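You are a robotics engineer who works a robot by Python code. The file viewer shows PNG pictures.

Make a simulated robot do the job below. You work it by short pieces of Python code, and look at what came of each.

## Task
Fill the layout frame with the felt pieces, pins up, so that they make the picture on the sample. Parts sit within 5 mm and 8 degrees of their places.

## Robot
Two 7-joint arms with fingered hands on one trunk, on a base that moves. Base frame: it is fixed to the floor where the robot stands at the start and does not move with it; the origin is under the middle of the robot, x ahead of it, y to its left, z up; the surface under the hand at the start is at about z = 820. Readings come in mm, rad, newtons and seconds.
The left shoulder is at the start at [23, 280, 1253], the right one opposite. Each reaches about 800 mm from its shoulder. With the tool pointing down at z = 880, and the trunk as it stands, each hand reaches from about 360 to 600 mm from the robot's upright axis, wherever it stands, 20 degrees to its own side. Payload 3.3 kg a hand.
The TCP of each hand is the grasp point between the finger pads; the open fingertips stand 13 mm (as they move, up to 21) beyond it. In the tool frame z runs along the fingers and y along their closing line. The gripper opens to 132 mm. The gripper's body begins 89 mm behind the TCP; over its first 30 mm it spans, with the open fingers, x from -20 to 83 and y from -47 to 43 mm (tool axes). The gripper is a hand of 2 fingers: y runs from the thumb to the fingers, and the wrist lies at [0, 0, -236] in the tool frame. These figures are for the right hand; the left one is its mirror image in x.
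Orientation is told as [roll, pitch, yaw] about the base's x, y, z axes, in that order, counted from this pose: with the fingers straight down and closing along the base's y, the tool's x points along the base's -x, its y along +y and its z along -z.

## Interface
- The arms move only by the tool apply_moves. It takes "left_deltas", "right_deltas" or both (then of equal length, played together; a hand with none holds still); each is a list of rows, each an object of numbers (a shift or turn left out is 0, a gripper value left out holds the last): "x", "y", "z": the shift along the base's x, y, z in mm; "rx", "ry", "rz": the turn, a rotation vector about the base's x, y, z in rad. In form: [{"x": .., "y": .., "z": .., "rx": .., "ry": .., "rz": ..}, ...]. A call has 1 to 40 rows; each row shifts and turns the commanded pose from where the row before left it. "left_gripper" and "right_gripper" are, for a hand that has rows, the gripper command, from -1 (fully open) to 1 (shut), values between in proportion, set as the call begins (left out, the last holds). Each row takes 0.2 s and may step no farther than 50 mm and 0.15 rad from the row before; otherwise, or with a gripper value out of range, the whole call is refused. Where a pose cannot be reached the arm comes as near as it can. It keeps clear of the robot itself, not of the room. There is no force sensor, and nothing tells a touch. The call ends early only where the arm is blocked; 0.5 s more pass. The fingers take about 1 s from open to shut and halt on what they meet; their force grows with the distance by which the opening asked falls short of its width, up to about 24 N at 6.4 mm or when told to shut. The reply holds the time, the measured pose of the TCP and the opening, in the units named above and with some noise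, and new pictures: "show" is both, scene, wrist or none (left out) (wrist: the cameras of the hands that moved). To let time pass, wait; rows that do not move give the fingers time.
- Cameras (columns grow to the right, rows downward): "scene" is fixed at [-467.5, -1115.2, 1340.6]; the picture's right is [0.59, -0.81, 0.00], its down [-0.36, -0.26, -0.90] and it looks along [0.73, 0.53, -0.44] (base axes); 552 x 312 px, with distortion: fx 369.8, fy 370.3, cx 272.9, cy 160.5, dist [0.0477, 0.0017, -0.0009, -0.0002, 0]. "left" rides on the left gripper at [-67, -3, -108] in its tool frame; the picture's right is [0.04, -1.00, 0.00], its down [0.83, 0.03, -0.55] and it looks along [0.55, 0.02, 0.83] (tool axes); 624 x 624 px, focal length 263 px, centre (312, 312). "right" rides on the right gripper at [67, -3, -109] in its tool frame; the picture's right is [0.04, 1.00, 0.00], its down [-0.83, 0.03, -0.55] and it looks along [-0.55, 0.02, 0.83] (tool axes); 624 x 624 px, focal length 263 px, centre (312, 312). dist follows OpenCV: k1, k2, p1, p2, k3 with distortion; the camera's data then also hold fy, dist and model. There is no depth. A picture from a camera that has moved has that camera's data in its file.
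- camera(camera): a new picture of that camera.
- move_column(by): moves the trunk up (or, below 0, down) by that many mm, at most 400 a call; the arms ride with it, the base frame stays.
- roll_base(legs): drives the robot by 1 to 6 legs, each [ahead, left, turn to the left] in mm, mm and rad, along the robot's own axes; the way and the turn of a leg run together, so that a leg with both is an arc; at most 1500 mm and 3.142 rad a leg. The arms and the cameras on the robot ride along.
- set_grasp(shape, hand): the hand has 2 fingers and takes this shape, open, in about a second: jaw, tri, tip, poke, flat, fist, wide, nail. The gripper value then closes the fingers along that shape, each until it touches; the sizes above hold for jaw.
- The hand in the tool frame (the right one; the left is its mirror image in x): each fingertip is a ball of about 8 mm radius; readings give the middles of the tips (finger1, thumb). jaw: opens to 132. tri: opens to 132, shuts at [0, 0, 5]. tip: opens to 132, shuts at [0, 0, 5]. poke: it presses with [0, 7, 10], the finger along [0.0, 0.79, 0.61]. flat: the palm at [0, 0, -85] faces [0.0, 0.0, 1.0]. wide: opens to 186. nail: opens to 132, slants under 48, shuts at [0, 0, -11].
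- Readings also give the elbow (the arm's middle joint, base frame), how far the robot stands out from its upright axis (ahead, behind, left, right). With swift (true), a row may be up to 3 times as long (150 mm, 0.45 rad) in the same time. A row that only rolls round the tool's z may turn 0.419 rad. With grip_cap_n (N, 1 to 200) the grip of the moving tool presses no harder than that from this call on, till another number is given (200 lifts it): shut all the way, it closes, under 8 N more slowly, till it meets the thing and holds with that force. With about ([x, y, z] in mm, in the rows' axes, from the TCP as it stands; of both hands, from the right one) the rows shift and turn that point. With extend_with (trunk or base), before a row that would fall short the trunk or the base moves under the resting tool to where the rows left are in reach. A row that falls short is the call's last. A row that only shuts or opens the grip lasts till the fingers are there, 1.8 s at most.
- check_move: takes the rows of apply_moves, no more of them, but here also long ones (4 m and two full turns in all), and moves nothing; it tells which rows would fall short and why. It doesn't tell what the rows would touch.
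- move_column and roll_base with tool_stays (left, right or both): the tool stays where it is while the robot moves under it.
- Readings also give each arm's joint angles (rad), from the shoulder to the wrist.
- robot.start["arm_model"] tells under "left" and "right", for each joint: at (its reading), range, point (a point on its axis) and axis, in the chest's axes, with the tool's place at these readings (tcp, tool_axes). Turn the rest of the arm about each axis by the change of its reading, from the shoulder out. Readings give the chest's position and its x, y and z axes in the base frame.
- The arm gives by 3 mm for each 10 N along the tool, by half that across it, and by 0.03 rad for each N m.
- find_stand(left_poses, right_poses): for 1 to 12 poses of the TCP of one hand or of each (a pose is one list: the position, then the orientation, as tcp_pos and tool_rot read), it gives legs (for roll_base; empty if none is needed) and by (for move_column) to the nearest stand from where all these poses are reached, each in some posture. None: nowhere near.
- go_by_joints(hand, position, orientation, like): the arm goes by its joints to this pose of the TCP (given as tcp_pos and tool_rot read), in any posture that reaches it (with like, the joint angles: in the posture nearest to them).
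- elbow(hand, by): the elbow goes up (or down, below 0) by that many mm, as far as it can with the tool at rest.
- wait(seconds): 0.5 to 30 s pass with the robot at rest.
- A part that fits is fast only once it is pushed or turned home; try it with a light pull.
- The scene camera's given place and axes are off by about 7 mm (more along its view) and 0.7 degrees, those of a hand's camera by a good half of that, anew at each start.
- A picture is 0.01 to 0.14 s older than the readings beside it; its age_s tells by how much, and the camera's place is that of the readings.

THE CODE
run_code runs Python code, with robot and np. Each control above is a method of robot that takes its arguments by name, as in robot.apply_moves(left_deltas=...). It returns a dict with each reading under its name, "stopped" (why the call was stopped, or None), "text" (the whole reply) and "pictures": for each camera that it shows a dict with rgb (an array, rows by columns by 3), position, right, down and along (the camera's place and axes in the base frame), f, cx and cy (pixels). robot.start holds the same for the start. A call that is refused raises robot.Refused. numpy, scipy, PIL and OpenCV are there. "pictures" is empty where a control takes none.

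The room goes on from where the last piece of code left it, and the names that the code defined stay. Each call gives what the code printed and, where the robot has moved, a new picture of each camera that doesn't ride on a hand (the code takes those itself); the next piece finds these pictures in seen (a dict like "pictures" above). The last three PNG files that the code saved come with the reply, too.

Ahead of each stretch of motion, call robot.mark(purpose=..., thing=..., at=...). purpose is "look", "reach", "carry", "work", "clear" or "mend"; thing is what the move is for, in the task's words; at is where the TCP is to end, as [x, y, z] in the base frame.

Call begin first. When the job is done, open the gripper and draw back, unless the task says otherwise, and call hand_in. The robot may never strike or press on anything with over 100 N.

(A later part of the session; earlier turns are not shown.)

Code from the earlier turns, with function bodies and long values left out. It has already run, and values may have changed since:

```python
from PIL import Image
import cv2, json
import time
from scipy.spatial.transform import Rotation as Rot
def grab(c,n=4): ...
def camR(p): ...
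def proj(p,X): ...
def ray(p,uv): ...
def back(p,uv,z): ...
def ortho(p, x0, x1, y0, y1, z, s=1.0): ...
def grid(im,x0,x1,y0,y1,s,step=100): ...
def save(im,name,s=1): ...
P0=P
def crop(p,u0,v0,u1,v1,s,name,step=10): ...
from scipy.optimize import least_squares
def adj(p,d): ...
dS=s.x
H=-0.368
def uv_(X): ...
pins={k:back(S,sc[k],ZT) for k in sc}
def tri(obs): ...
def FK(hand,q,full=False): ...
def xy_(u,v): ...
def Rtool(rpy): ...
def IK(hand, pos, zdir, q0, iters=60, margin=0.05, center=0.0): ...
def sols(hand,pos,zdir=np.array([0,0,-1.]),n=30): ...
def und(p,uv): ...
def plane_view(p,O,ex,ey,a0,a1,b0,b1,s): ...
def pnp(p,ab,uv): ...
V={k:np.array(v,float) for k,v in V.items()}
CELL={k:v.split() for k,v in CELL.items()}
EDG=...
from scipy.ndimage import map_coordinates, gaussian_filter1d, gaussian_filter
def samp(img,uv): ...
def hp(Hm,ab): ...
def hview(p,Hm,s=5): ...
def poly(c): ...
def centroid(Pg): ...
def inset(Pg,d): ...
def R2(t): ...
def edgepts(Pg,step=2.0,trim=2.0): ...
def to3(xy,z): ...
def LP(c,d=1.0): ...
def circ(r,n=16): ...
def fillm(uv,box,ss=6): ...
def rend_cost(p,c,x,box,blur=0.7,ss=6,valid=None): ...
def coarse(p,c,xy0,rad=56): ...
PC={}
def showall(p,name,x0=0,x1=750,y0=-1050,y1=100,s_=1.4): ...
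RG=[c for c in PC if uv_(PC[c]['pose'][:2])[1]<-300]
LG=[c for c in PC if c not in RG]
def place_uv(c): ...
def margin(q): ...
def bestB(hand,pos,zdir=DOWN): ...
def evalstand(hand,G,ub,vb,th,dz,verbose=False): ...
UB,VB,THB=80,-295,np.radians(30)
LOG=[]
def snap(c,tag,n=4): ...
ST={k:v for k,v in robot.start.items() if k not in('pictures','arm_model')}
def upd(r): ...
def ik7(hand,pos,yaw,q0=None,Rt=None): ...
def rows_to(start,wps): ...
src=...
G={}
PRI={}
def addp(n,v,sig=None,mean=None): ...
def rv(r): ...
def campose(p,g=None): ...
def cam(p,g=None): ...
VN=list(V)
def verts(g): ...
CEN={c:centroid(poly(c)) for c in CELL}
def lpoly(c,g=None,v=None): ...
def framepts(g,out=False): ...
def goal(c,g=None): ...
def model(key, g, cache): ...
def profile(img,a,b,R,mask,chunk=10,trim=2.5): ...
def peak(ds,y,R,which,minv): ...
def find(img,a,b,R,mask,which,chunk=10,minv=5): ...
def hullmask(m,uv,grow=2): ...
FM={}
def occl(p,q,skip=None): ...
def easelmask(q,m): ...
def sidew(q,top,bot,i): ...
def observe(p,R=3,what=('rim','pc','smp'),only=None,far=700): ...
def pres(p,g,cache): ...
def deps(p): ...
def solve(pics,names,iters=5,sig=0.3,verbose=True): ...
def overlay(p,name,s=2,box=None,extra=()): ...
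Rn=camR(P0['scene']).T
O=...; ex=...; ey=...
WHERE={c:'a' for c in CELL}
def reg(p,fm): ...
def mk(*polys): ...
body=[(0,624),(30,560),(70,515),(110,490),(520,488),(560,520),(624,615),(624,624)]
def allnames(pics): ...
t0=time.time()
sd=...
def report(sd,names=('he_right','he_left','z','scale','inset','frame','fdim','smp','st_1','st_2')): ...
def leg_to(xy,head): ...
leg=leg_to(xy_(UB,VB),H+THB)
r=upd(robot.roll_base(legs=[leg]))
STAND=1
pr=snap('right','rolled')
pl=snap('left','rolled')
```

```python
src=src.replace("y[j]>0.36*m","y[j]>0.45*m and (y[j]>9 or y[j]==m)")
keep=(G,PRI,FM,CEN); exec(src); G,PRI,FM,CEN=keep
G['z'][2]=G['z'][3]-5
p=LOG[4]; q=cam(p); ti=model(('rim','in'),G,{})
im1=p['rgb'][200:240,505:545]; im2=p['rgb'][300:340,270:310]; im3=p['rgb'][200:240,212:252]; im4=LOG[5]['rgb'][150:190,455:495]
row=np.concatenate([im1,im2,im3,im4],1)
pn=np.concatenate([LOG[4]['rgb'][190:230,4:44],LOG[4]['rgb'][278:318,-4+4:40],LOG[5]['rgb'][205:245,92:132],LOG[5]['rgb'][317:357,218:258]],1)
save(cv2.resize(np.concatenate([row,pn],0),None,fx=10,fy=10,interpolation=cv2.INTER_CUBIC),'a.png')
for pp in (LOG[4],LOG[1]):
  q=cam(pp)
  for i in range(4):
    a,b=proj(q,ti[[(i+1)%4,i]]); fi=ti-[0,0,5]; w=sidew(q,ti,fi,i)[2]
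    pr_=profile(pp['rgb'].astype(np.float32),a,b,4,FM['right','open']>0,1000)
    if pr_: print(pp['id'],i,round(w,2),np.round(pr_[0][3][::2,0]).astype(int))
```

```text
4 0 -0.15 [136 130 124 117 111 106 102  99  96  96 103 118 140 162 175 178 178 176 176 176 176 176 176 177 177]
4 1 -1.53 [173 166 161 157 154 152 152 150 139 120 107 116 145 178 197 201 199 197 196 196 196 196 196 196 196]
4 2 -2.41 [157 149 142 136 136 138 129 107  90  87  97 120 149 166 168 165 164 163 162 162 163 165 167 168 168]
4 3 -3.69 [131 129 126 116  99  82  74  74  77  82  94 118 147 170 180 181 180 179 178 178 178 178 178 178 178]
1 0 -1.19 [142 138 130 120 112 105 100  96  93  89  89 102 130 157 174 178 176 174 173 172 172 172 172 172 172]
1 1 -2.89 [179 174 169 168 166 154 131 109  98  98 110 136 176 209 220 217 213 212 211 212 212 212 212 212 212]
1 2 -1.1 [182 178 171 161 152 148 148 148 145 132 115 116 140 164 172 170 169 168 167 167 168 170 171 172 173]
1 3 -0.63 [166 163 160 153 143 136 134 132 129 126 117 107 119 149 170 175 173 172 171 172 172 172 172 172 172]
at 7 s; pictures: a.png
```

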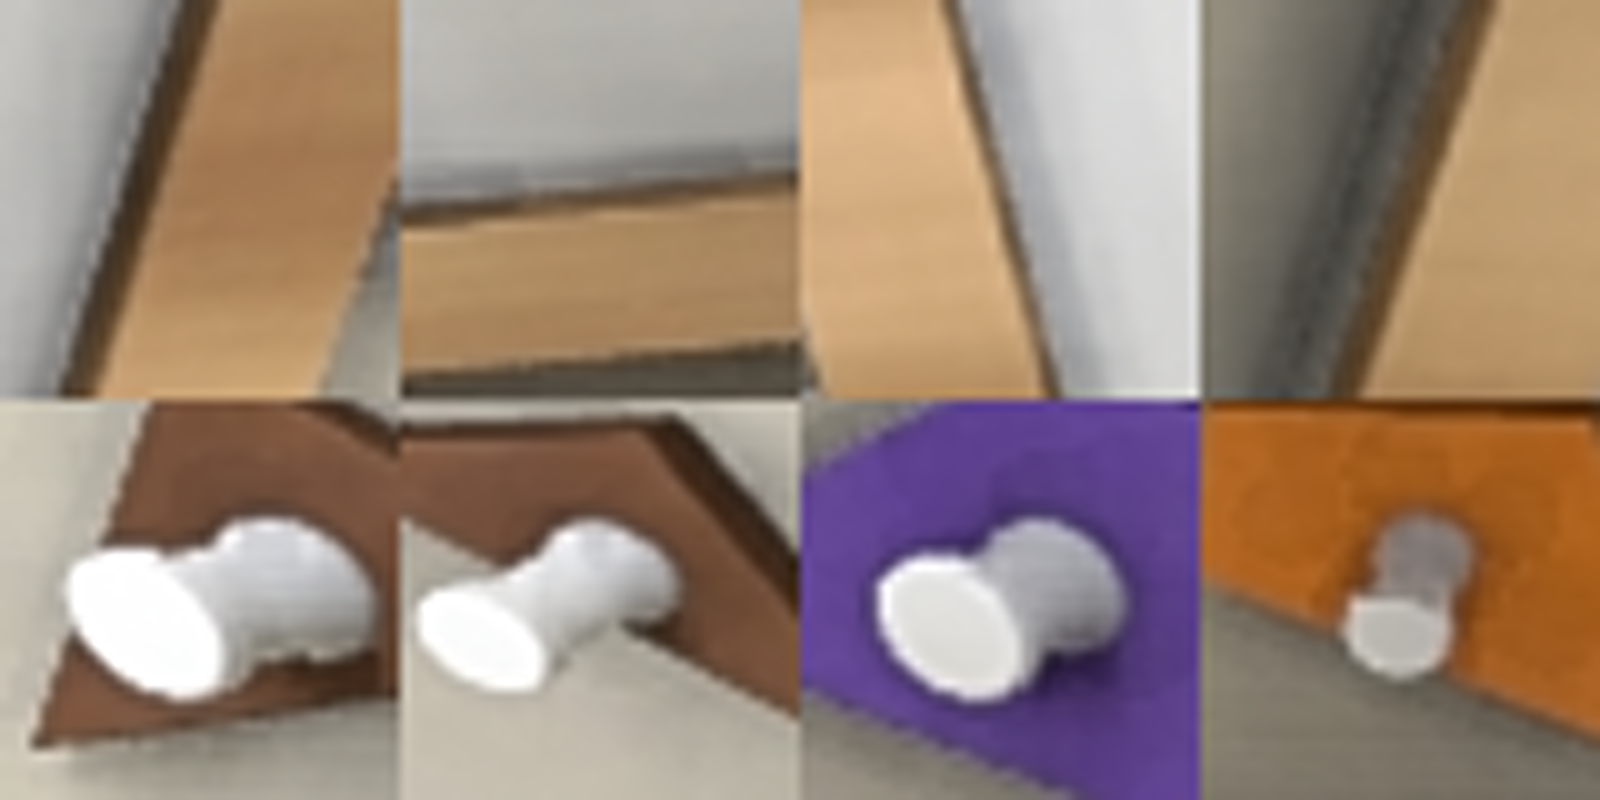

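```python
src=src.replace("add(('rim','floor'),i,j,ed(fi,i,R,'max',25),1 if wpx>2 else 2)","(add(('rim','floor'),i,j,ed(fi,i,min(R,wpx*.5),'max',25),1) if wpx>2.2 else None)")
src=src.replace("if wpx>2.2: add(('rim','in'),i,j,ed(ti,i,min(R,wpx*.45),'max',25),1.5)","add(('rim','in'),i,j,ed(ti,i,R,'last',25),1.2 if wpx>2.2 else 2)")
keep=(G,PRI,FM,CEN); exec(src); G,PRI,FM,CEN=keep
PRI['z']=(np.array([820,5,8,13.]),np.array([5,1,3,3.]))
PRI['st_1']=(np.zeros(6),np.array([1,1,.3,.0005,.0005,.001]))
t0=time.time()
for R in [4,2.5,2]:
    for p in LOG: observe(p,R)
    sd=solve(LOG,allnames(LOG),3)
print(time.time()-t0); report(sd)
for p in LOG: print(p['id'],G['n_%d'%p['id']])
addp('pr',[6.7,6.7],1)
def pinobs(p,c,R=3,pose=None,z0=None):
    q=cam(p); ep=p['where'][c]; zt,th,fl,rim=G['z']
    x=G['%s_%s'%(ep,c)] if pose is None else pose; z=zt+th+(0 if ep=='a' else fl) if z0 is None else z0
    xy=x[:2]+R2(x[2])@G['pin_'+c]; d=q['position'][:2]-xy; az=np.arctan2(d[1],d[0]); ob=np.linalg.norm(d)/(q['position'][2]-z)
    if (np.r_[xy,z]-q['position'])@q['along']<40 or np.linalg.norm(np.r_[xy,z]-q['position'])>600: return []
    img=p['rgb'].astype(np.float32); m=FM[p['cam'],p['fm']]; out=[]
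    for lev,angs in [(1,az+np.pi+np.linspace(-1.3,1.3,13))]+([(0,az+np.linspace(-1.1,1.1,9))] if ob>0.3 else [(1,az+np.linspace(-1.3,1.3,9))] if ob<0.08 else []):
        for a in angs:
            f=lambda a:proj(q,np.r_[xy+G['pr'][lev]*np.array([np.cos(a),np.sin(a)]),z+lev*G['ph'][0]][None])[0]
            u=f(a); e=f(a+.05)-f(a-.05); e/=np.linalg.norm(e); n=np.array([-e[1],e[0]]); ds=np.arange(-R-2,R+2.01,.25); uv=u+ds[:,None]*n
            if uv.min()<2 or uv.max()>621 or m[uv[:,1].round().astype(int),uv[:,0].round().astype(int)].any(): continue
            g=-gaussian_filter1d(samp(img,uv).mean(1),1.5,order=1,mode='nearest')*4; dd=peak(ds,g,R,'max',8)
            if dd is not None: out.append((q,x,z,lev,a,u+dd*n,n))
    return out
def pinres(ob,off,pr,ph):
    return np.array([(proj(q,np.r_[x[:2]+R2(x[2])@off+pr[lev]*np.array([np.cos(a),np.sin(a)]),z+lev*ph][None])[0]-uv)@n for q,x,z,lev,a,uv,n in ob])
def fitpins(cs,pics,R=3,glob=True):
    OB={c:sum([pinobs(p,c,R) for p in pics if p['cam']!='scene' and p['where'][c] is not None],[]) for c in cs}; cs=[c for c in cs if len(OB[c])>=8]
    for it in range(2):
        for c in cs:
            G['pin_'+c]=least_squares(lambda o:np.r_[pinres(OB[c],o,G['pr'],G['ph'][0]),(o-G['pin_'+c])*.05],G['pin_'+c],loss='cauchy',f_scale=.5).x
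        if glob:
            s=least_squares(lambda o:np.concatenate([pinres(OB[c],G['pin_'+c],o[:2],o[2]) for c in cs]),np.r_[G['pr'],G['ph']],loss='cauchy',f_scale=.5); G['pr']=s.x[:2];G['ph']=s.x[2:]
    return {c:(np.round(G['pin_'+c],1).tolist(),len(OB[c]),round(float(np.median(np.abs(pinres(OB[c],G['pin_'+c],G['pr'],G['ph'][0])))),2)) for c in cs}
fitpins(list(CELL),LOG,4); print(fitpins(list(CELL),LOG,2),G['pr'],G['ph'])
overlay(LOG[5],'a.png',3,(0,0,450,400))
```

```text
fit [(0, 88, 0.12), (1, 321, 0.04), (2, 298, 0.06), (3, 96, 0.16), (4, 297, 0.06), (5, 239, 0.06), (6, 161, 0.07)]
fit [(0, 88, 0.12), (1, 329, 0.04), (2, 305, 0.06), (3, 98, 0.14), (4, 302, 0.06), (5, 245, 0.06), (6, 160, 0.07)]
fit [(0, 88, 0.11), (1, 332, 0.05), (2, 305, 0.06), (3, 98, 0.14), (4, 307, 0.06), (5, 245, 0.06), (6, 162, 0.08)]
19.821730136871338
he_right [ 0.129  1.207 -0.212  0.006  0.003 -0.002] +- [1.081 1.652 2.128 0.001 0.001 0.002]
he_left [ 3.229 -1.464 -2.436 -0.007 -0.004  0.004] +- [1.273 1.746 2.224 0.002 0.002 0.002]
z [816.902   4.904   7.936  13.172] +- [2.523 0.091 0.19  0.144]
scale [1.002 1.002] +- [0.004 0.005]
inset [0.537] +- [0.09]
frame [ 266.085 -426.996   -1.942] +- [1.088 1.082 0.002]
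fdim [271.584 181.679  21.479] +- [0.5   0.341 0.069]
smp [ 494.081 -338.87   864.421    0.705   -1.038   -1.727    1.218    1.223] +- [1.228 1.325 2.516 0.002 0.002 0.002 0.002 0.002]
st_1 [ 0.011 -0.67   0.062 -0.     0.    -0.   ] +- [0.725 0.607 0.257 0.    0.    0.001]
0 [-0.459 -0.161 -0.291  0.     0.001  0.   ]
1 [ 0.082  0.075 -0.976  0.001 -0.     0.   ]
2 [-0.045  0.066  0.129 -0.    -0.    -0.   ]
3 [ 0.623 -0.121  0.393 -0.001 -0.001  0.   ]
4 [-0.193  0.286  0.605  0.    -0.    -0.   ]
5 [ 0.163 -0.375  0.255 -0.001  0.001 -0.   ]
6 [-0.16   0.208 -0.083  0.001  0.    -0.   ]
{'tealBL': ([-0.7, -1.7], 35, 0.12), 'tealBR': ([-1.1, -0.9], 70, 0.17), 'purpleLf': ([-5.1, -2.0], 91, 0.25), 'brownLf': ([-0.4, -0.0], 22, 0.21), 'grayLf': ([-1.1, 0.3], 22, 0.11), 'purpleC': ([1.1, 2.1], 36, 0.18), 'grayC': ([-3.2, 4.9], 79, 0.31), 'brownRt': ([-1.3, 1.0], 38, 0.31), 'purpleRt': ([3.9, -1.7], 33, 0.21), 'pinkRt': ([0.4, 1.2], 29, 0.23), 'orangeLf': ([1.8, 3.8], 62, 0.21), 'blueMid': ([0.0, 1.0], 22, 0.2), 'blueTR': ([-1.1, -1.7], 66, 0.15), 'blueTop': ([-1.0, 2.3], 36, 0.14), 'orangeTop': ([-0.4, -0.2], 22, 0.15), 'yellow': ([3.8, -1.8], 22, 0.45)} [4.937 6.281] [17.303]
at 7 s; pictures: a.png
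```

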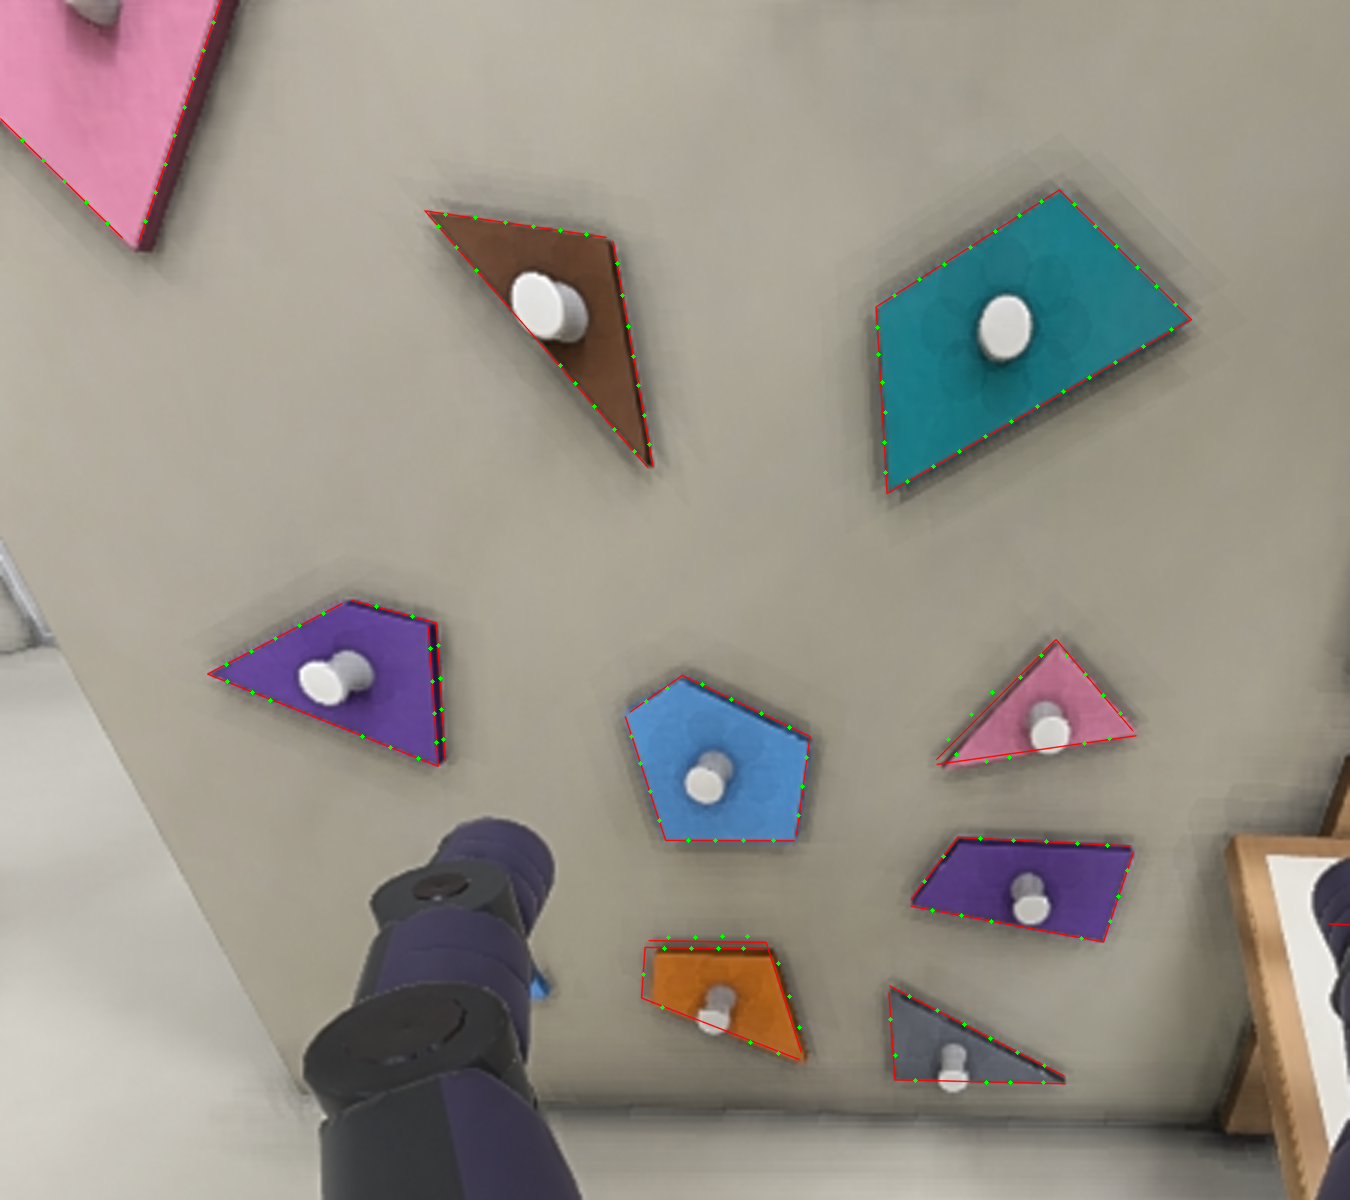

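```python
src2=r'''
from scipy.special import ndtr
def tfind(img,a,b,R,mask,w,col,chunk=10,sg=0.6):
    # template: top colour | darker side face of width w | background with a slope; gives the top edge
    out=[]; w=max(w,0); e=(b-a)/(np.linalg.norm(b-a)+1e-9); n0=np.array([e[1],-e[0]])
    for c,n,ds,pr in profile(img,a+n0*w/2,b+n0*w/2,R+w/2+0.5,mask,chunk):
        s=ds+w/2; d=np.arange(-R,R+.01,.125)[:,None]
        top=ndtr((d-s)/sg); al=ndtr((d+w-s)/sg); bg=1-al; sl=bg*np.clip((s-d-w)/3,0,1.5)
        I=np.eye(3); B=[top[...,None]*col,(al-top)[...,None]*col]+[bg[...,None]*I[k]*100 for k in range(3)]+[sl[...,None]*np.ones(3)*100]
        B=np.stack(B,-1).reshape(len(d),-1,6); y=pr.ravel(); cc=col@col
        lam=np.array([cc*6,cc*1.0,1,1,1,300]); mu=np.array([1,.5,1.5,1.5,1.5,.1])
        A=np.einsum('dni,dnj->dij',B,B)+np.diag(lam); x=np.linalg.solve(A,(np.einsum('dni,n->di',B,y)+lam*mu)[...,None])[...,0]
        r=((np.einsum('dni,di->dn',B,x)-y)**2).sum(1)+(lam*(x-mu)**2).sum(1); j=r.argmin()
        if 0<j<len(r)-1 and r.max()>2*r[j]:
            out.append(c+n*(d[j,0]+.125*.5*(r[j-1]-r[j+1])/(r[j-1]-2*r[j]+r[j+1])-w/2))
    return np.array(out).reshape(-1,2)
def topcol(img,q,top,m):
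    pts=np.concatenate([edgepts(inset(top[:,:2],d),3,1)[0] for d in (2.5,4)]); uv=proj(q,to3(pts,top[:,2].mean()))
    uv=uv[(uv>2).all(1)&(uv[:,0]<m.shape[1]-2)&(uv[:,1]<m.shape[0]-2)]; uv=uv[~m[uv[:,1].round().astype(int),uv[:,0].round().astype(int)]]
    return np.median(samp(img,uv),0) if len(uv)>5 else None
'''
exec(src2)
old=src[src.index("            for i in range(len(top)):\n                j=(i+1)%len(top); w=sidew"):src.index("    if 'smp' in what:")]
new='''            col=topcol(img,q,top,m)
            if col is None: continue
            for i in range(len(top)):
                j=(i+1)%len(top); a,b,w=sidew(q,top,bot,i)
                if ep!='a': add(('pc',c,ep,'top'),i,j,ed(top,i,R,'first'),1.2); continue
                add(('pc',c,ep,'top'),i,j,tfind(img,b,a,R,m,w,col),1 if (w<0 or w>2) else 1.3)
                if w>3 and R<=2: add(('pc',c,ep,'bot'),i,j,ed(bot,i,1.2,'max'),1.5)
'''
src=src.replace(old,new)
def reload():
    global G,PRI,FM,CEN
    keep=(G,PRI,FM,CEN); exec(src,globals()); G,PRI,FM,CEN=keep
reload()
for n in list(G):
    if n[:2]=='a_': PRI[n]=(G[n].copy(),np.array([10,10,.3]))
t0=time.time()
for R in [5,3,2]:
    for p in LOG: observe(p,R)
    sd=solve(LOG,allnames(LOG),3)
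print(time.time()-t0); report(sd)
fitpins(list(CELL),LOG,3); print(fitpins(list(CELL),LOG,2),G['pr'],G['ph'])
overlay(LOG[5],'a.png',3,(0,0,450,400))
overlay(LOG[2],'b.png',4,(320,140,610,400))
crop(LOG[4],110,255,210,345,6,'t1.png');crop(LOG[4],415,265,515,355,6,'t2.png')
save(np.concatenate([np.array(Image.open('t1.png')),np.array(Image.open('t2.png'))],1),'c.png')
import os; os.remove('t1.png');os.remove('t2.png')
```

```text
fit [(0, 86, 0.05), (1, 290, 0.03), (2, 280, 0.05), (3, 93, 0.07), (4, 242, 0.06), (5, 223, 0.05), (6, 152, 0.05)]
fit [(0, 86, 0.05), (1, 306, 0.04), (2, 290, 0.05), (3, 95, 0.07), (4, 255, 0.06), (5, 238, 0.04), (6, 157, 0.05)]
fit [(0, 91, 0.05), (1, 312, 0.04), (2, 305, 0.05), (3, 99, 0.07), (4, 282, 0.06), (5, 245, 0.04), (6, 158, 0.06)]
21.874152898788452
he_right [-0.174  0.951 -0.399  0.006  0.003 -0.002] +- [1.08  1.65  2.127 0.001 0.001 0.002]
he_left [ 2.899 -0.325 -1.761 -0.005 -0.004  0.004] +- [1.269 1.742 2.223 0.002 0.002 0.002]
z [816.772   5.019   8.036  13.223] +- [2.523 0.108 0.205 0.164]
scale [0.997 0.994] +- [0.004 0.005]
inset [0.459] +- [0.088]
frame [ 265.975 -426.924   -1.942] +- [1.084 1.08  0.002]
fdim [271.697 181.758  21.477] +- [0.498 0.339 0.069]
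smp [ 493.785 -338.823  864.867    0.707   -1.037   -1.727    1.218    1.223] +- [1.223 1.324 2.515 0.002 0.002 0.002 0.002 0.002]
st_1 [ 0.073 -0.708  0.01   0.     0.    -0.   ] +- [0.725 0.605 0.256 0.    0.    0.001]
{'tealBL': ([-1.0, -2.0], 35, 0.11), 'tealBR': ([-2.5, -1.2], 70, 0.11), 'purpleLf': ([-5.3, -2.6], 92, 0.18), 'brownLf': ([-1.2, -0.8], 22, 0.17), 'grayLf': ([-1.1, -0.3], 22, 0.08), 'purpleC': ([0.0, 1.6], 36, 0.09), 'grayC': ([-4.6, 4.2], 88, 0.11), 'brownRt': ([-2.4, 0.0], 37, 0.24), 'purpleRt': ([2.3, -1.9], 33, 0.15), 'pinkRt': ([-1.4, -0.6], 30, 0.24), 'orangeLf': ([1.5, 2.8], 59, 0.19), 'blueMid': ([-1.8, 0.3], 22, 0.19), 'blueTR': ([-2.5, -3.5], 66, 0.17), 'blueTop': ([-2.6, 0.5], 36, 0.11), 'blueTri': ([-0.8, -1.3], 35, 0.21), 'orangeTop': ([-4.2, 1.2], 22, 0.18), 'yellow': ([4.7, -3.2], 22, 0.41)} [5.307 6.211] [17.163]
at 7 s; pictures: a.png, b.png, c.png
```

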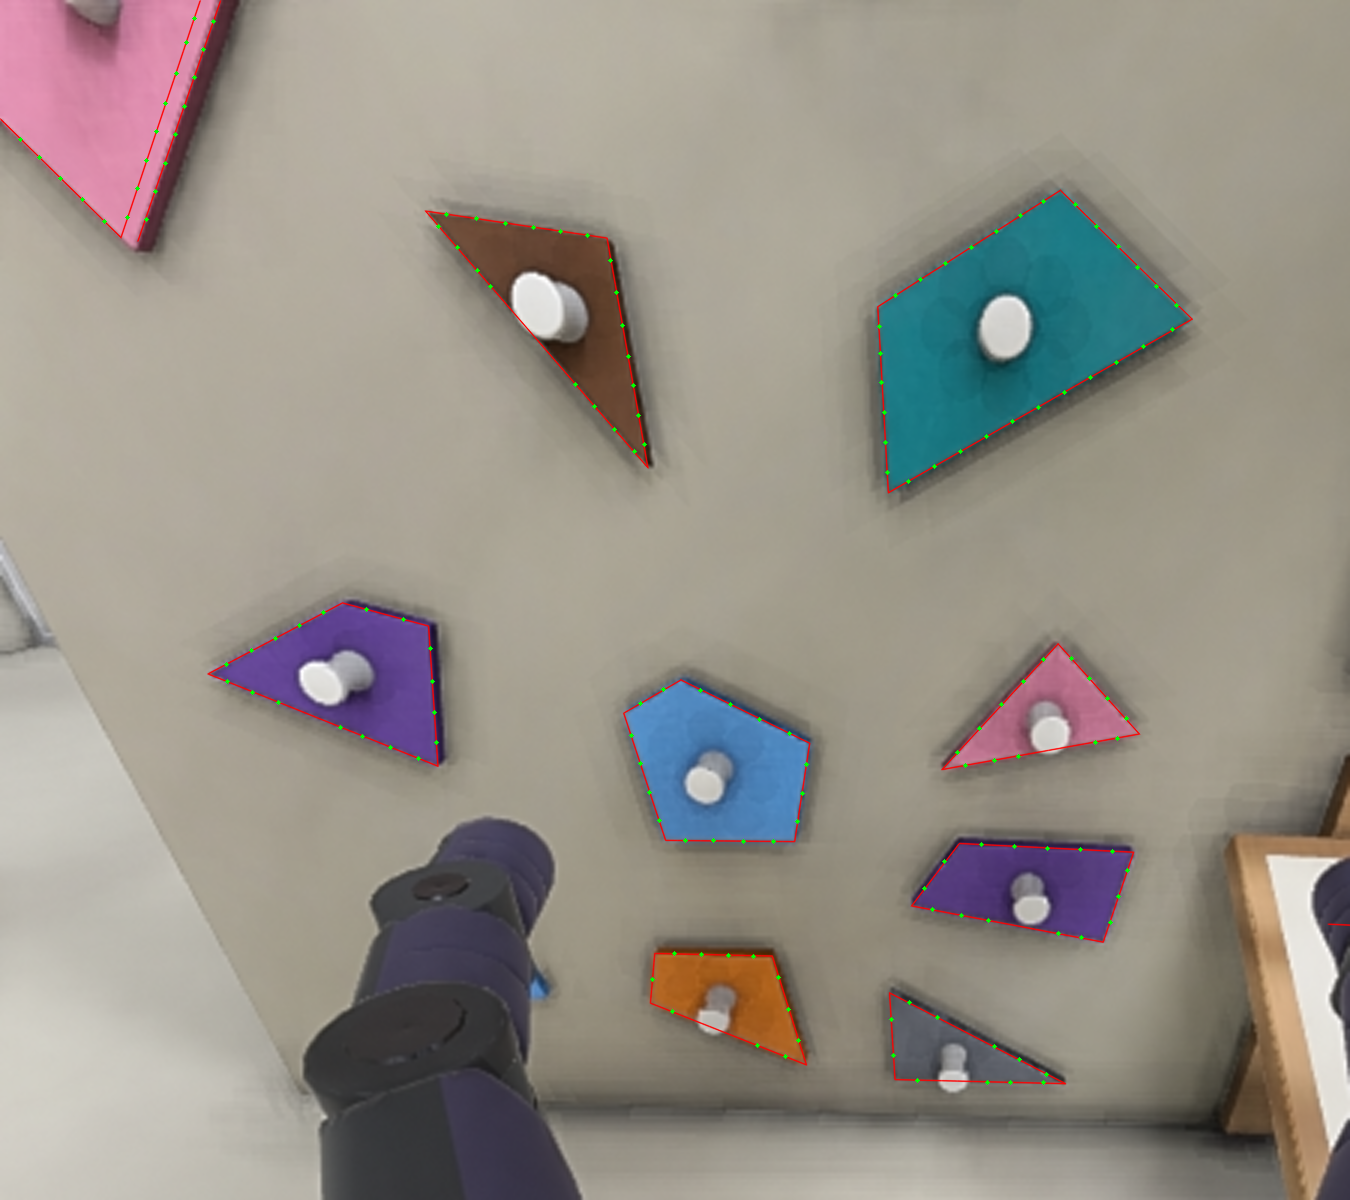

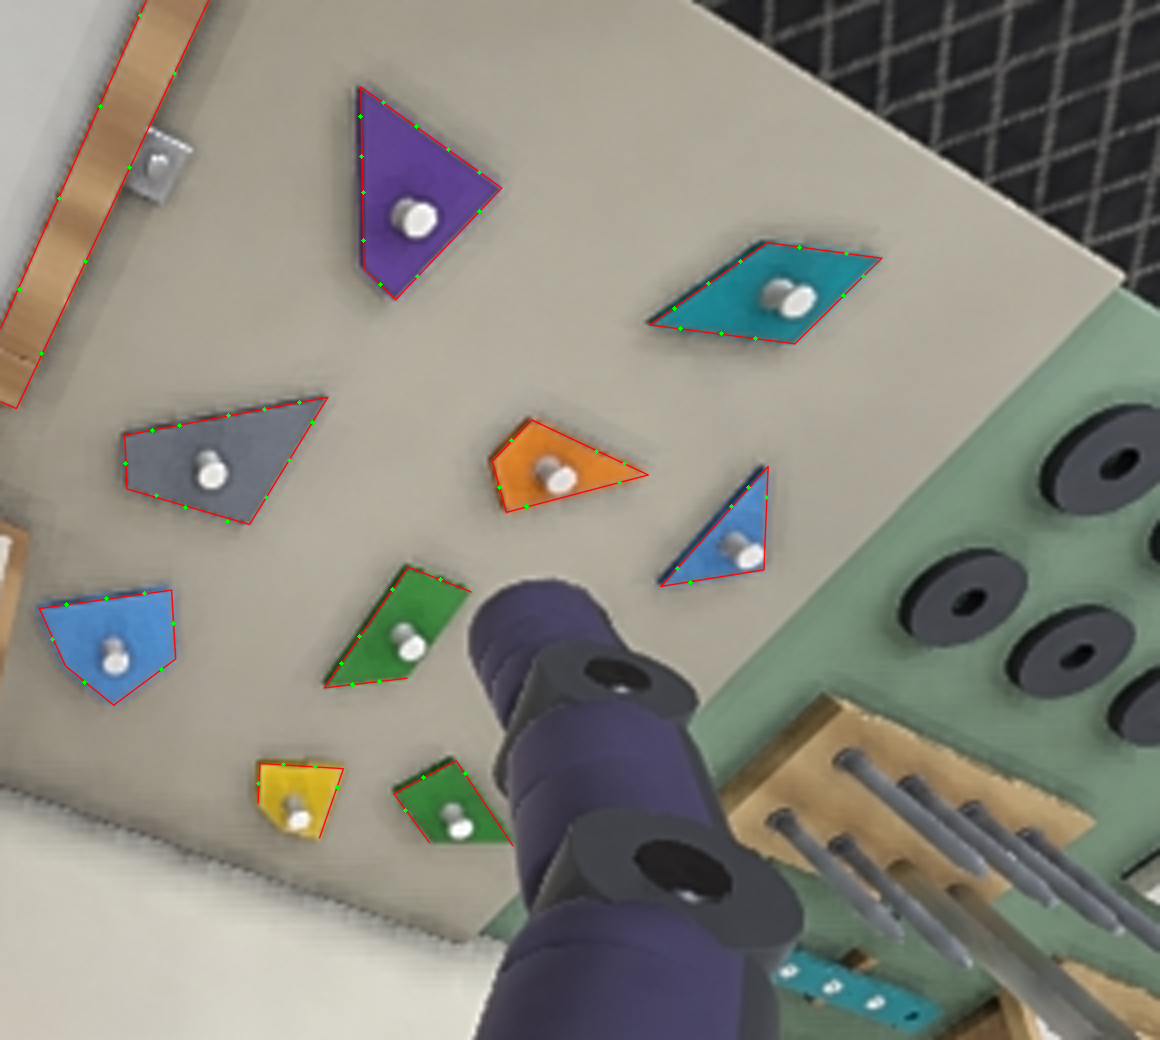

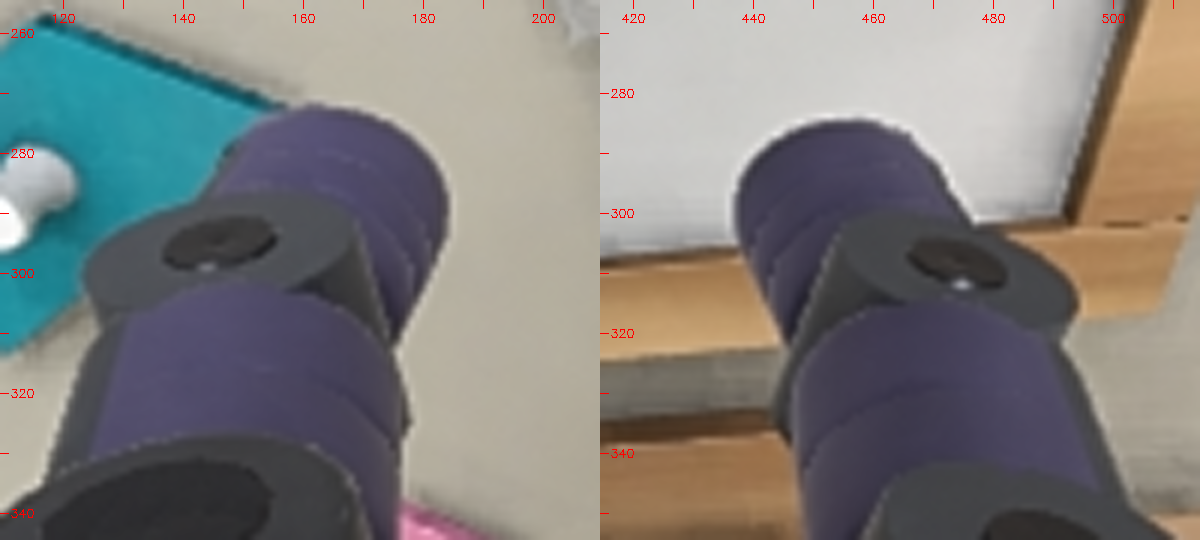

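```python
def toolpose(st,h): return Rtool(st[h+'_tool_rot']),np.array(st[h+'_tcp_pos'],float)
MNT={}
def calc_mount():
  for h in ['left','right']:
    Rs=[];ts=[]
    for p in LOG:
        if p['cam']==h:
            R,t=toolpose(p['st'],h); Rs.append(R.T@camR(p).T); ts.append(R.T@(p['position']-t))
    MNT[h]=(Rot.from_matrix(Rs).mean().as_matrix(),np.mean(ts,0)); print(h,MNT[h][1],np.std(ts,0),np.std([Rot.from_matrix(MNT[h][0].T@r).as_rotvec() for r in Rs],0))
calc_mount()
def toolcam(h,e=None):
    e=G['he_'+h] if e is None else e; R,t=MNT[h]; q=dict(f=263.2,cx=312.,cy=312.,position=t+R@e[:3]); q['right'],q['down'],q['along']=(R@rv(e[3:])).T; return q
def ballobs(p,rad=8,R=4,span=(-1.3,1.3)):
    h=p['cam']; q=toolcam(h); out=[]
    for k,c in enumerate(np.array(p['st'][h+'_fingertips'],float)):
        d=c-q['position']; D=np.linalg.norm(d); d/=D; e1=np.array([0,0,1.])-d*d[2]; e1/=np.linalg.norm(e1); e2=np.cross(d,e1); al=np.arcsin(rad/D)
        for a in np.linspace(*span,21):
            w=e1*np.cos(a)+e2*np.sin(a); u,u2=proj(q,q['position']+100*np.array([d*np.cos(x)+w*np.sin(x) for x in (al,al+.002)])); n=(u2-u)/np.linalg.norm(u2-u)
            ds=np.arange(-R-2,R+2.01,.25); g=gaussian_filter1d(samp(p['rgb'],u+ds[:,None]*n).mean(1),1.5,order=1,mode='nearest')*4; dd=peak(ds,g,R,'max',15)
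            if dd is not None: out.append((c,u+dd*n,k,a))
    return out
def ballres(h,ob,e,rad):
    q=toolcam(h,e); C=np.array([o[0] for o in ob])-q['position']; d=ray(q,np.array([o[1] for o in ob])); d/=np.linalg.norm(d,axis=1)[:,None]
    return np.linalg.norm(np.cross(C,d),axis=1)-rad
for h,ids in [('right',[2,4,5]),('left',[0,3,6])]:
    ob=sum([ballobs(LOG[i],8,6) for i in ids],[]); e=G['he_'+h]
    s=least_squares(lambda x:ballres(h,ob,np.r_[x[:3],e[3:]],x[3]),np.r_[e[:3],8],loss='cauchy',f_scale=.2)
    print(h,len(ob),s.x,np.median(np.abs(s.fun)),e); print(np.round(s.fun[:42],2))
print(MNT)
```

```text
left [ -65.776   -2.973 -108.958] [0.234 0.56  1.266] [0.    0.002 0.001]
right [  65.112   -3.619 -109.209] [0.744 0.385 0.811] [0.001 0.001 0.001]
right 125 [ 0.179  0.648 -3.522  8.899] 0.1544953629658039 [-0.174  0.951 -0.399  0.006  0.003 -0.002]
[ 0.18  0.11  0.22  0.15  0.06  0.06 -0.18 -0.39 -0.58 -0.69 -0.93 -0.96 -1.24 -1.38 -1.36 -1.31 -1.52 -1.37 -1.41 -1.44 -1.64 -0.34 -0.33 -0.14  0.03  0.1  -0.04  0.08  0.   -0.04  0.11  0.1   0.14
  0.13  0.02 -0.03  0.03 -0.03 -0.28 -0.24 -0.12  0.11]
left 99 [ 2.045  1.526 -3.169  8.407] 0.2863645537492907 [ 2.899 -0.325 -1.761 -0.005 -0.004  0.004]
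[-0.   -0.6  -0.5  -0.45 -0.53 -0.34 -0.14 -0.08  0.28  0.28  0.02 -0.26  1.18  0.22 -0.53 -0.11  1.88  0.54 -0.13  1.01  1.32  1.16  0.98 -0.45 -0.23 -0.22  0.    0.14  0.29  0.36  1.49  1.21  1.23
 -0.54 -0.5  -0.48 -0.3  -0.5  -0.16  0.01  0.28  0.26]
{'left': (array([[ 0.041,  0.832,  0.553],
       [-0.999,  0.034,  0.023],
       [ 0.   , -0.554,  0.833]]), array([ -65.776,   -2.973, -108.958])), 'right': (array([[ 0.041, -0.832, -0.553],
       [ 0.999,  0.033,  0.024],
       [-0.001, -0.553,  0.833]]), array([  65.112,   -3.619, -109.209]))}
at 7 s; pictures: none, as the robot has not moved
```

```python
for p in LOG:
    R,t=toolpose(p['st'],p['cam']); print(p['id'],p['cam'],np.round(R.T@(p['position']-t),1))
PRI['he_right']=(np.r_[.1,.7,-3,0,0,0],np.array([.8,.8,1.3,.008,.008,.008]))
PRI['he_left']=(np.r_[2.2,1,-3,0,0,0],np.array([1,1,1.5,.008,.008,.008]))
G['a_pinkLf']=PC['pinkLf']['pose'].copy(); q=cam(LOG[6]); r=coarse(q,'pinkLf',G['a_pinkLf'][:2],rad=55); print(r,G['a_pinkLf'])
for R in [5,2.5,2]:
    for p in LOG: observe(p,R,far=800)
    sd=solve(LOG,allnames(LOG),2)
report(sd); print(G['a_pinkLf'])
fitpins(list(CELL),LOG,2)
q=cam(LOG[5]); zt=G['z'][0]
print('wall',uv_(back(q,[(190,369),(300,373),(400,376)],zt)),uv_(back(cam(LOG[2]),[(20,231),(330,340),(430,371)],zt)))
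s=G['smp'];R=rv(s[3:6])
for a,b in [(-20,-32),(349,-32),(349,251),(-20,251)]: x=s[:3]+R@np.array([a,b,0]); print('easel',np.round(uv_(x)),round(x[2]))
def pinxy(c,x=None): x=G['a_'+c] if x is None else x; return x[:2]+R2(x[2])@G['pin_'+c]
wrap=lambda a:(a+np.pi)%(2*np.pi)-np.pi
for c in RG+LG: print(c,np.round(uv_(pinxy(c))),np.round(uv_(pinxy(c,goal(c)))),round(np.degrees(wrap(goal(c)[2]-G['a_'+c][2]))))
overlay(LOG[6],'a.png',6,(470,160,624,340))
p=snap('scene','rolled',6); LOG.pop(); crop(p,280,0,380,175,6,'b.png')
```

```text
0 left [ -65.8   -3.3 -108.2]
1 right [  64.4   -3.8 -110.1]
2 right [  65.8   -3.6 -109.8]
3 left [ -65.5   -3.5 -107.9]
4 right [  64.3   -4.1 -109. ]
5 right [  65.9   -3.  -108. ]
6 left [ -66.1   -2.2 -110.7]
[(np.float64(16.01310920715332), array([  70.349, -877.021,   -0.623])), (np.float64(16.06354331970215), array([  70.496, -876.988,   -0.626])), (np.float64(20.130016326904297), array([  69.866, -875.504,    2.815]))] [  67.156 -881.92    -0.634]
fit [(0, 91, 0.05), (1, 294, 0.04), (2, 286, 0.05), (3, 94, 0.06), (4, 241, 0.06), (5, 231, 0.05), (6, 158, 0.05)]
fit [(0, 92, 0.05), (1, 311, 0.04), (2, 306, 0.05), (3, 99, 0.07), (4, 256, 0.06), (5, 236, 0.04), (6, 165, 0.06)]
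fit [(0, 91, 0.05), (1, 313, 0.04), (2, 309, 0.05), (3, 101, 0.07), (4, 281, 0.06), (5, 244, 0.04), (6, 166, 0.06)]
he_right [ 0.078  1.176 -2.295  0.006  0.003 -0.001] +- [0.601 0.661 0.862 0.001 0.001 0.002]
he_left [ 2.568  1.051 -2.918 -0.005 -0.004  0.005] +- [0.726 0.789 0.931 0.001 0.001 0.002]
z [818.527   5.046   8.031  13.223] +- [1.062 0.109 0.204 0.163]
scale [0.997 0.994] +- [0.004 0.004]
inset [0.472] +- [0.085]
frame [ 265.287 -426.572   -1.942] +- [0.724 0.646 0.002]
fdim [271.655 181.741  21.474] +- [0.439 0.303 0.067]
smp [ 493.125 -338.609  866.648    0.707   -1.037   -1.727    1.218    1.223] +- [0.83  0.817 1.041 0.002 0.002 0.002 0.002 0.002]
st_1 [-0.058 -0.7    0.012  0.     0.    -0.   ] +- [0.657 0.565 0.256 0.    0.    0.001]
[  66.053 -880.754   -0.631]
wall [[ 725.07  -763.037]
 [ 726.891 -607.248]
 [ 727.285 -462.03 ]] [[ 720.551 -661.051]
 [ 726.733  -29.477]
 [ 717.075  253.263]]
easel [ 567. -118.] 838
easel [ 564. -487.] 838
easel [ 697. -489.] 1088
easel [ 700. -120.] 1088
blueMid [ 635. -785.] [ 424. -368.] 116
grayLf [ 679. -585.] [ 378. -260.] -94
purpleC [ 593. -562.] [ 388. -296.] 97
pinkRt [ 528. -563.] [ 415. -425.] -103
orangeTop [ 651. -683.] [ 469. -247.] 179
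tealBL [ 426. -586.] [ 331. -272.] -29
blueTop [ 550. -675.] [ 467. -342.] -155
brownLf [ 341. -623.] [ 390. -231.] 97
purpleRt [ 522. -788.] [ 375. -416.] 103
pinkLf [ 371. -793.] [ 434. -232.] -75
brownRt [ 427. -701.] [ 388. -384.] -52
tealBR [337. 139.] [ 331. -339.] -17
blueTri [435. 213.] [ 470. -291.] -35
white [525. 183.] [ 439. -309.] 63
greenBR [632. 193.] [ 329. -404.] 28
yellow [666. 104.] [ 467. -196.] -109
greenBL [545.  92.] [ 331. -203.] -92
orangeLf [441. 101.] [ 422. -187.] 49
grayC [504. -50.] [ 387. -338.] 89
purpleLf [375. -29.] [ 376. -194.] 104
blueTR [613. -43.] [ 460. -404.] 147
at 7 s; pictures: a.png, b.png
```

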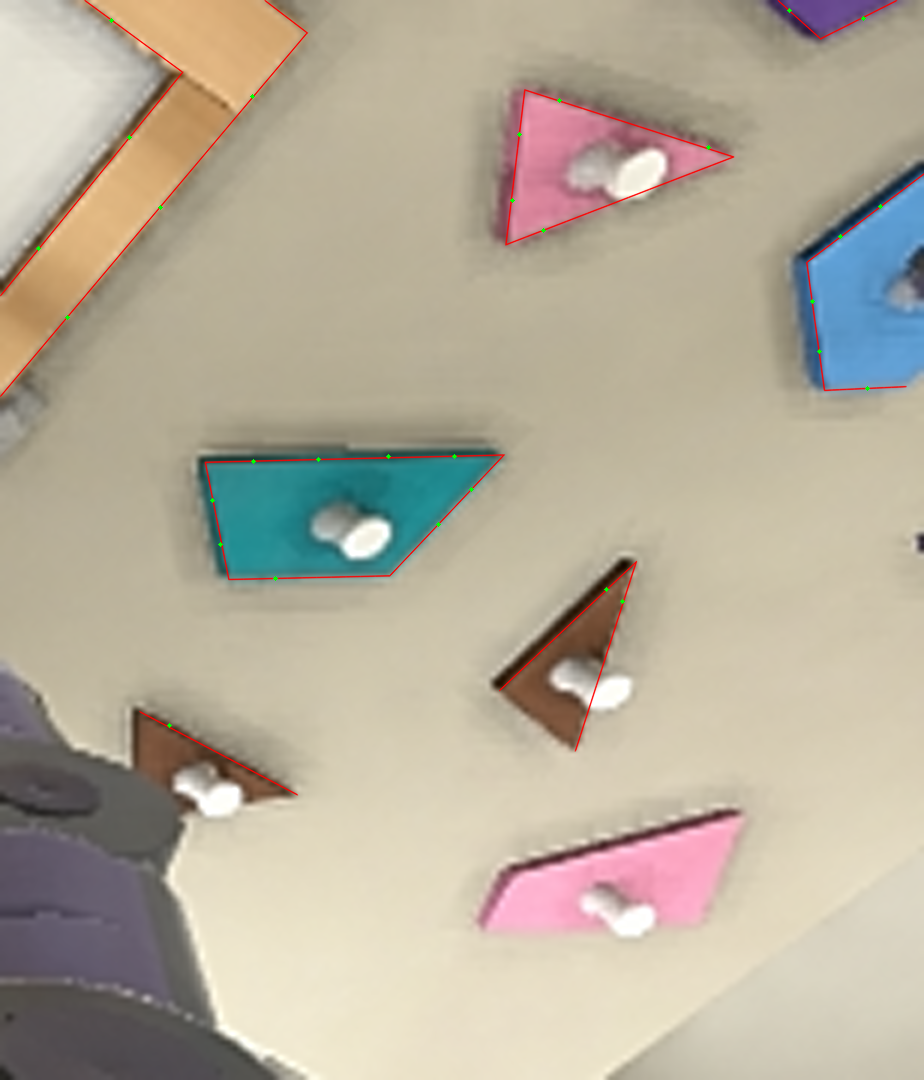

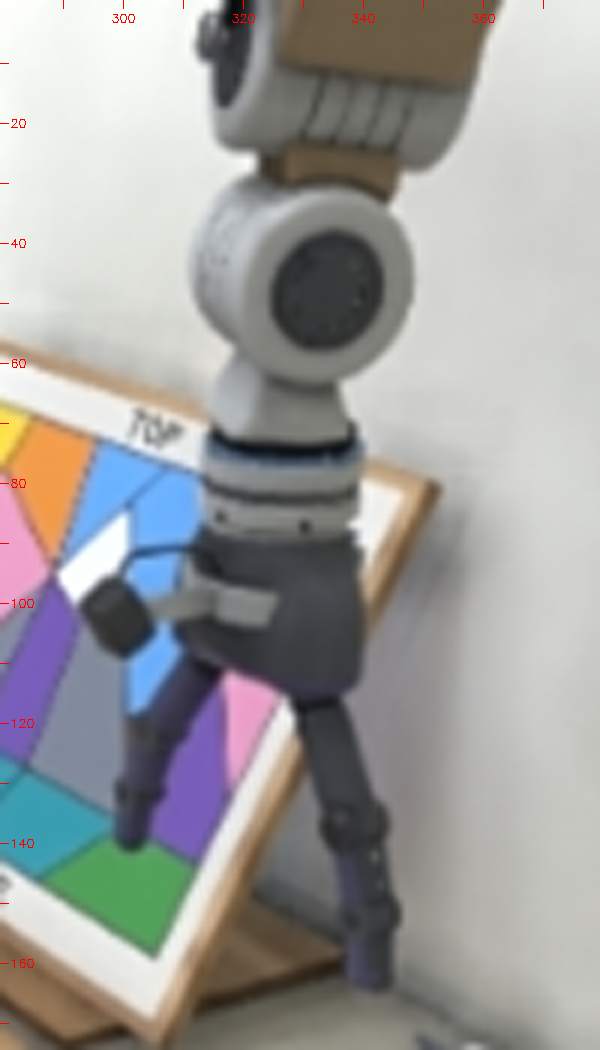

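```python
G['a_pinkLf']=np.array([70.4,-877,-.625]); PRI['a_pinkLf']=(G['a_pinkLf'].copy(),np.array([3,3,.1])); G['pin_pinkLf']=R2(.625)@(pins['pinkB'][:2]+[1,0]-G['a_pinkLf'][:2])
def chest_rel(X,ub=None):
    x,y,h=ST['robot x, y, heading']; return np.r_[R2(-h)@(np.array(X[:2])-[x,y]),X[2]-ST['chest position'][2]],h
def fclear(c,psi,placed,w=24):
    xy=pinxy(c,goal(c)); ydir=R2(H+psi)@[0,1.]; d=99
    for o in placed:
        po=pinxy(o,goal(o))
        for s in (-1,1):
            for y in (w/2+8,w/2+11): d=min(d,np.linalg.norm(xy+s*y*ydir-po)-10-6.5)
    return d
def plan(order,hand,lims,psi0,placed0=(),rel=chest_rel,sgn=1,qseed=None):
    placed=list(placed0); best={psi0:(0,[])}; 
    for c in order:
        D=np.degrees(wrap(goal(c)[2]-G['a_'+c][2])); pa,h=rel(np.r_[pinxy(c),850]); pb,_=rel(np.r_[pinxy(c,goal(c)),850])
        off=0 if hand=='right' else np.pi
        ja=ik7(hand,pa,H-h+off)[0][6]; jb=ik7(hand,pb,H-h+off)[0][6]; new={}
        lo,hi=lims.get(c,(-250,250))
        for ps in range(lo,hi+1,5):
            for dd in ([D] if abs(D)<140 else [D,D-360*np.sign(D)]):
                pl=ps+dd
                if abs(ja-sgn*np.radians(ps))>2.7 or abs(jb-sgn*np.radians(pl))>2.72: continue
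                fc=fclear(c,np.radians(pl),placed)
                if fc<3: continue
                k=min(best,key=lambda k:best[k][0]+abs(k-ps)); cost=best[k][0]+abs(k-ps)+abs(dd)+6*max(0,9-fc)+.15*abs(ps)+40*max(0,abs(jb-sgn*np.radians(pl))-2.3)
                new[pl]=(cost,best[k][1]+[(c,ps,round(pl),round(fc,1),round(ja-sgn*np.radians(ps),2),round(jb-sgn*np.radians(pl),2))])
        best=new; placed.append(c)
        if not best: print('no solution',c,ja,jb); return
    return min(best.values(),key=lambda v:v[0])
ordR=['purpleRt','pinkRt','brownRt','blueMid','blueTop','tealBL','purpleC','grayLf','brownLf','pinkLf','orangeTop']
limR=dict(grayLf=(0,55),orangeTop=(-60,90),blueMid=(-90,90),purpleC=(-30,150),pinkRt=(-30,170))
res=plan(ordR,'right',limR,0); print(res[0]); [print(r) for r in res[1]];
```

```text
1320.0087581642185
('purpleRt', 0, 103, 99, np.float64(0.43), np.float64(0.02))
('pinkRt', 105, 2, np.float64(24.4), np.float64(-0.9), np.float64(1.6))
('brownRt', 80, 28, np.float64(9.8), np.float64(-0.76), np.float64(1.35))
('blueMid', 35, 151, np.float64(9.0), np.float64(-0.29), np.float64(-0.92))
('blueTop', 155, 0, np.float64(26.7), np.float64(-2.09), np.float64(1.58))
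('tealBL', 0, -29, np.float64(96.7), np.float64(0.99), np.float64(2.63))
('purpleC', -30, 67, np.float64(21.5), np.float64(1.31), np.float64(0.75))
('grayLf', 55, -39, np.float64(13.5), np.float64(-0.55), np.float64(2.61))
('brownLf', -40, 57, np.float64(17.6), np.float64(1.46), np.float64(0.87))
('pinkLf', 55, -20, np.float64(21.9), np.float64(-0.48), np.float64(2.07))
('orangeTop', -20, 159, np.float64(30.2), np.float64(0.65), np.float64(-1.2))
at 7 s; pictures: none, as the robot has not moved
```

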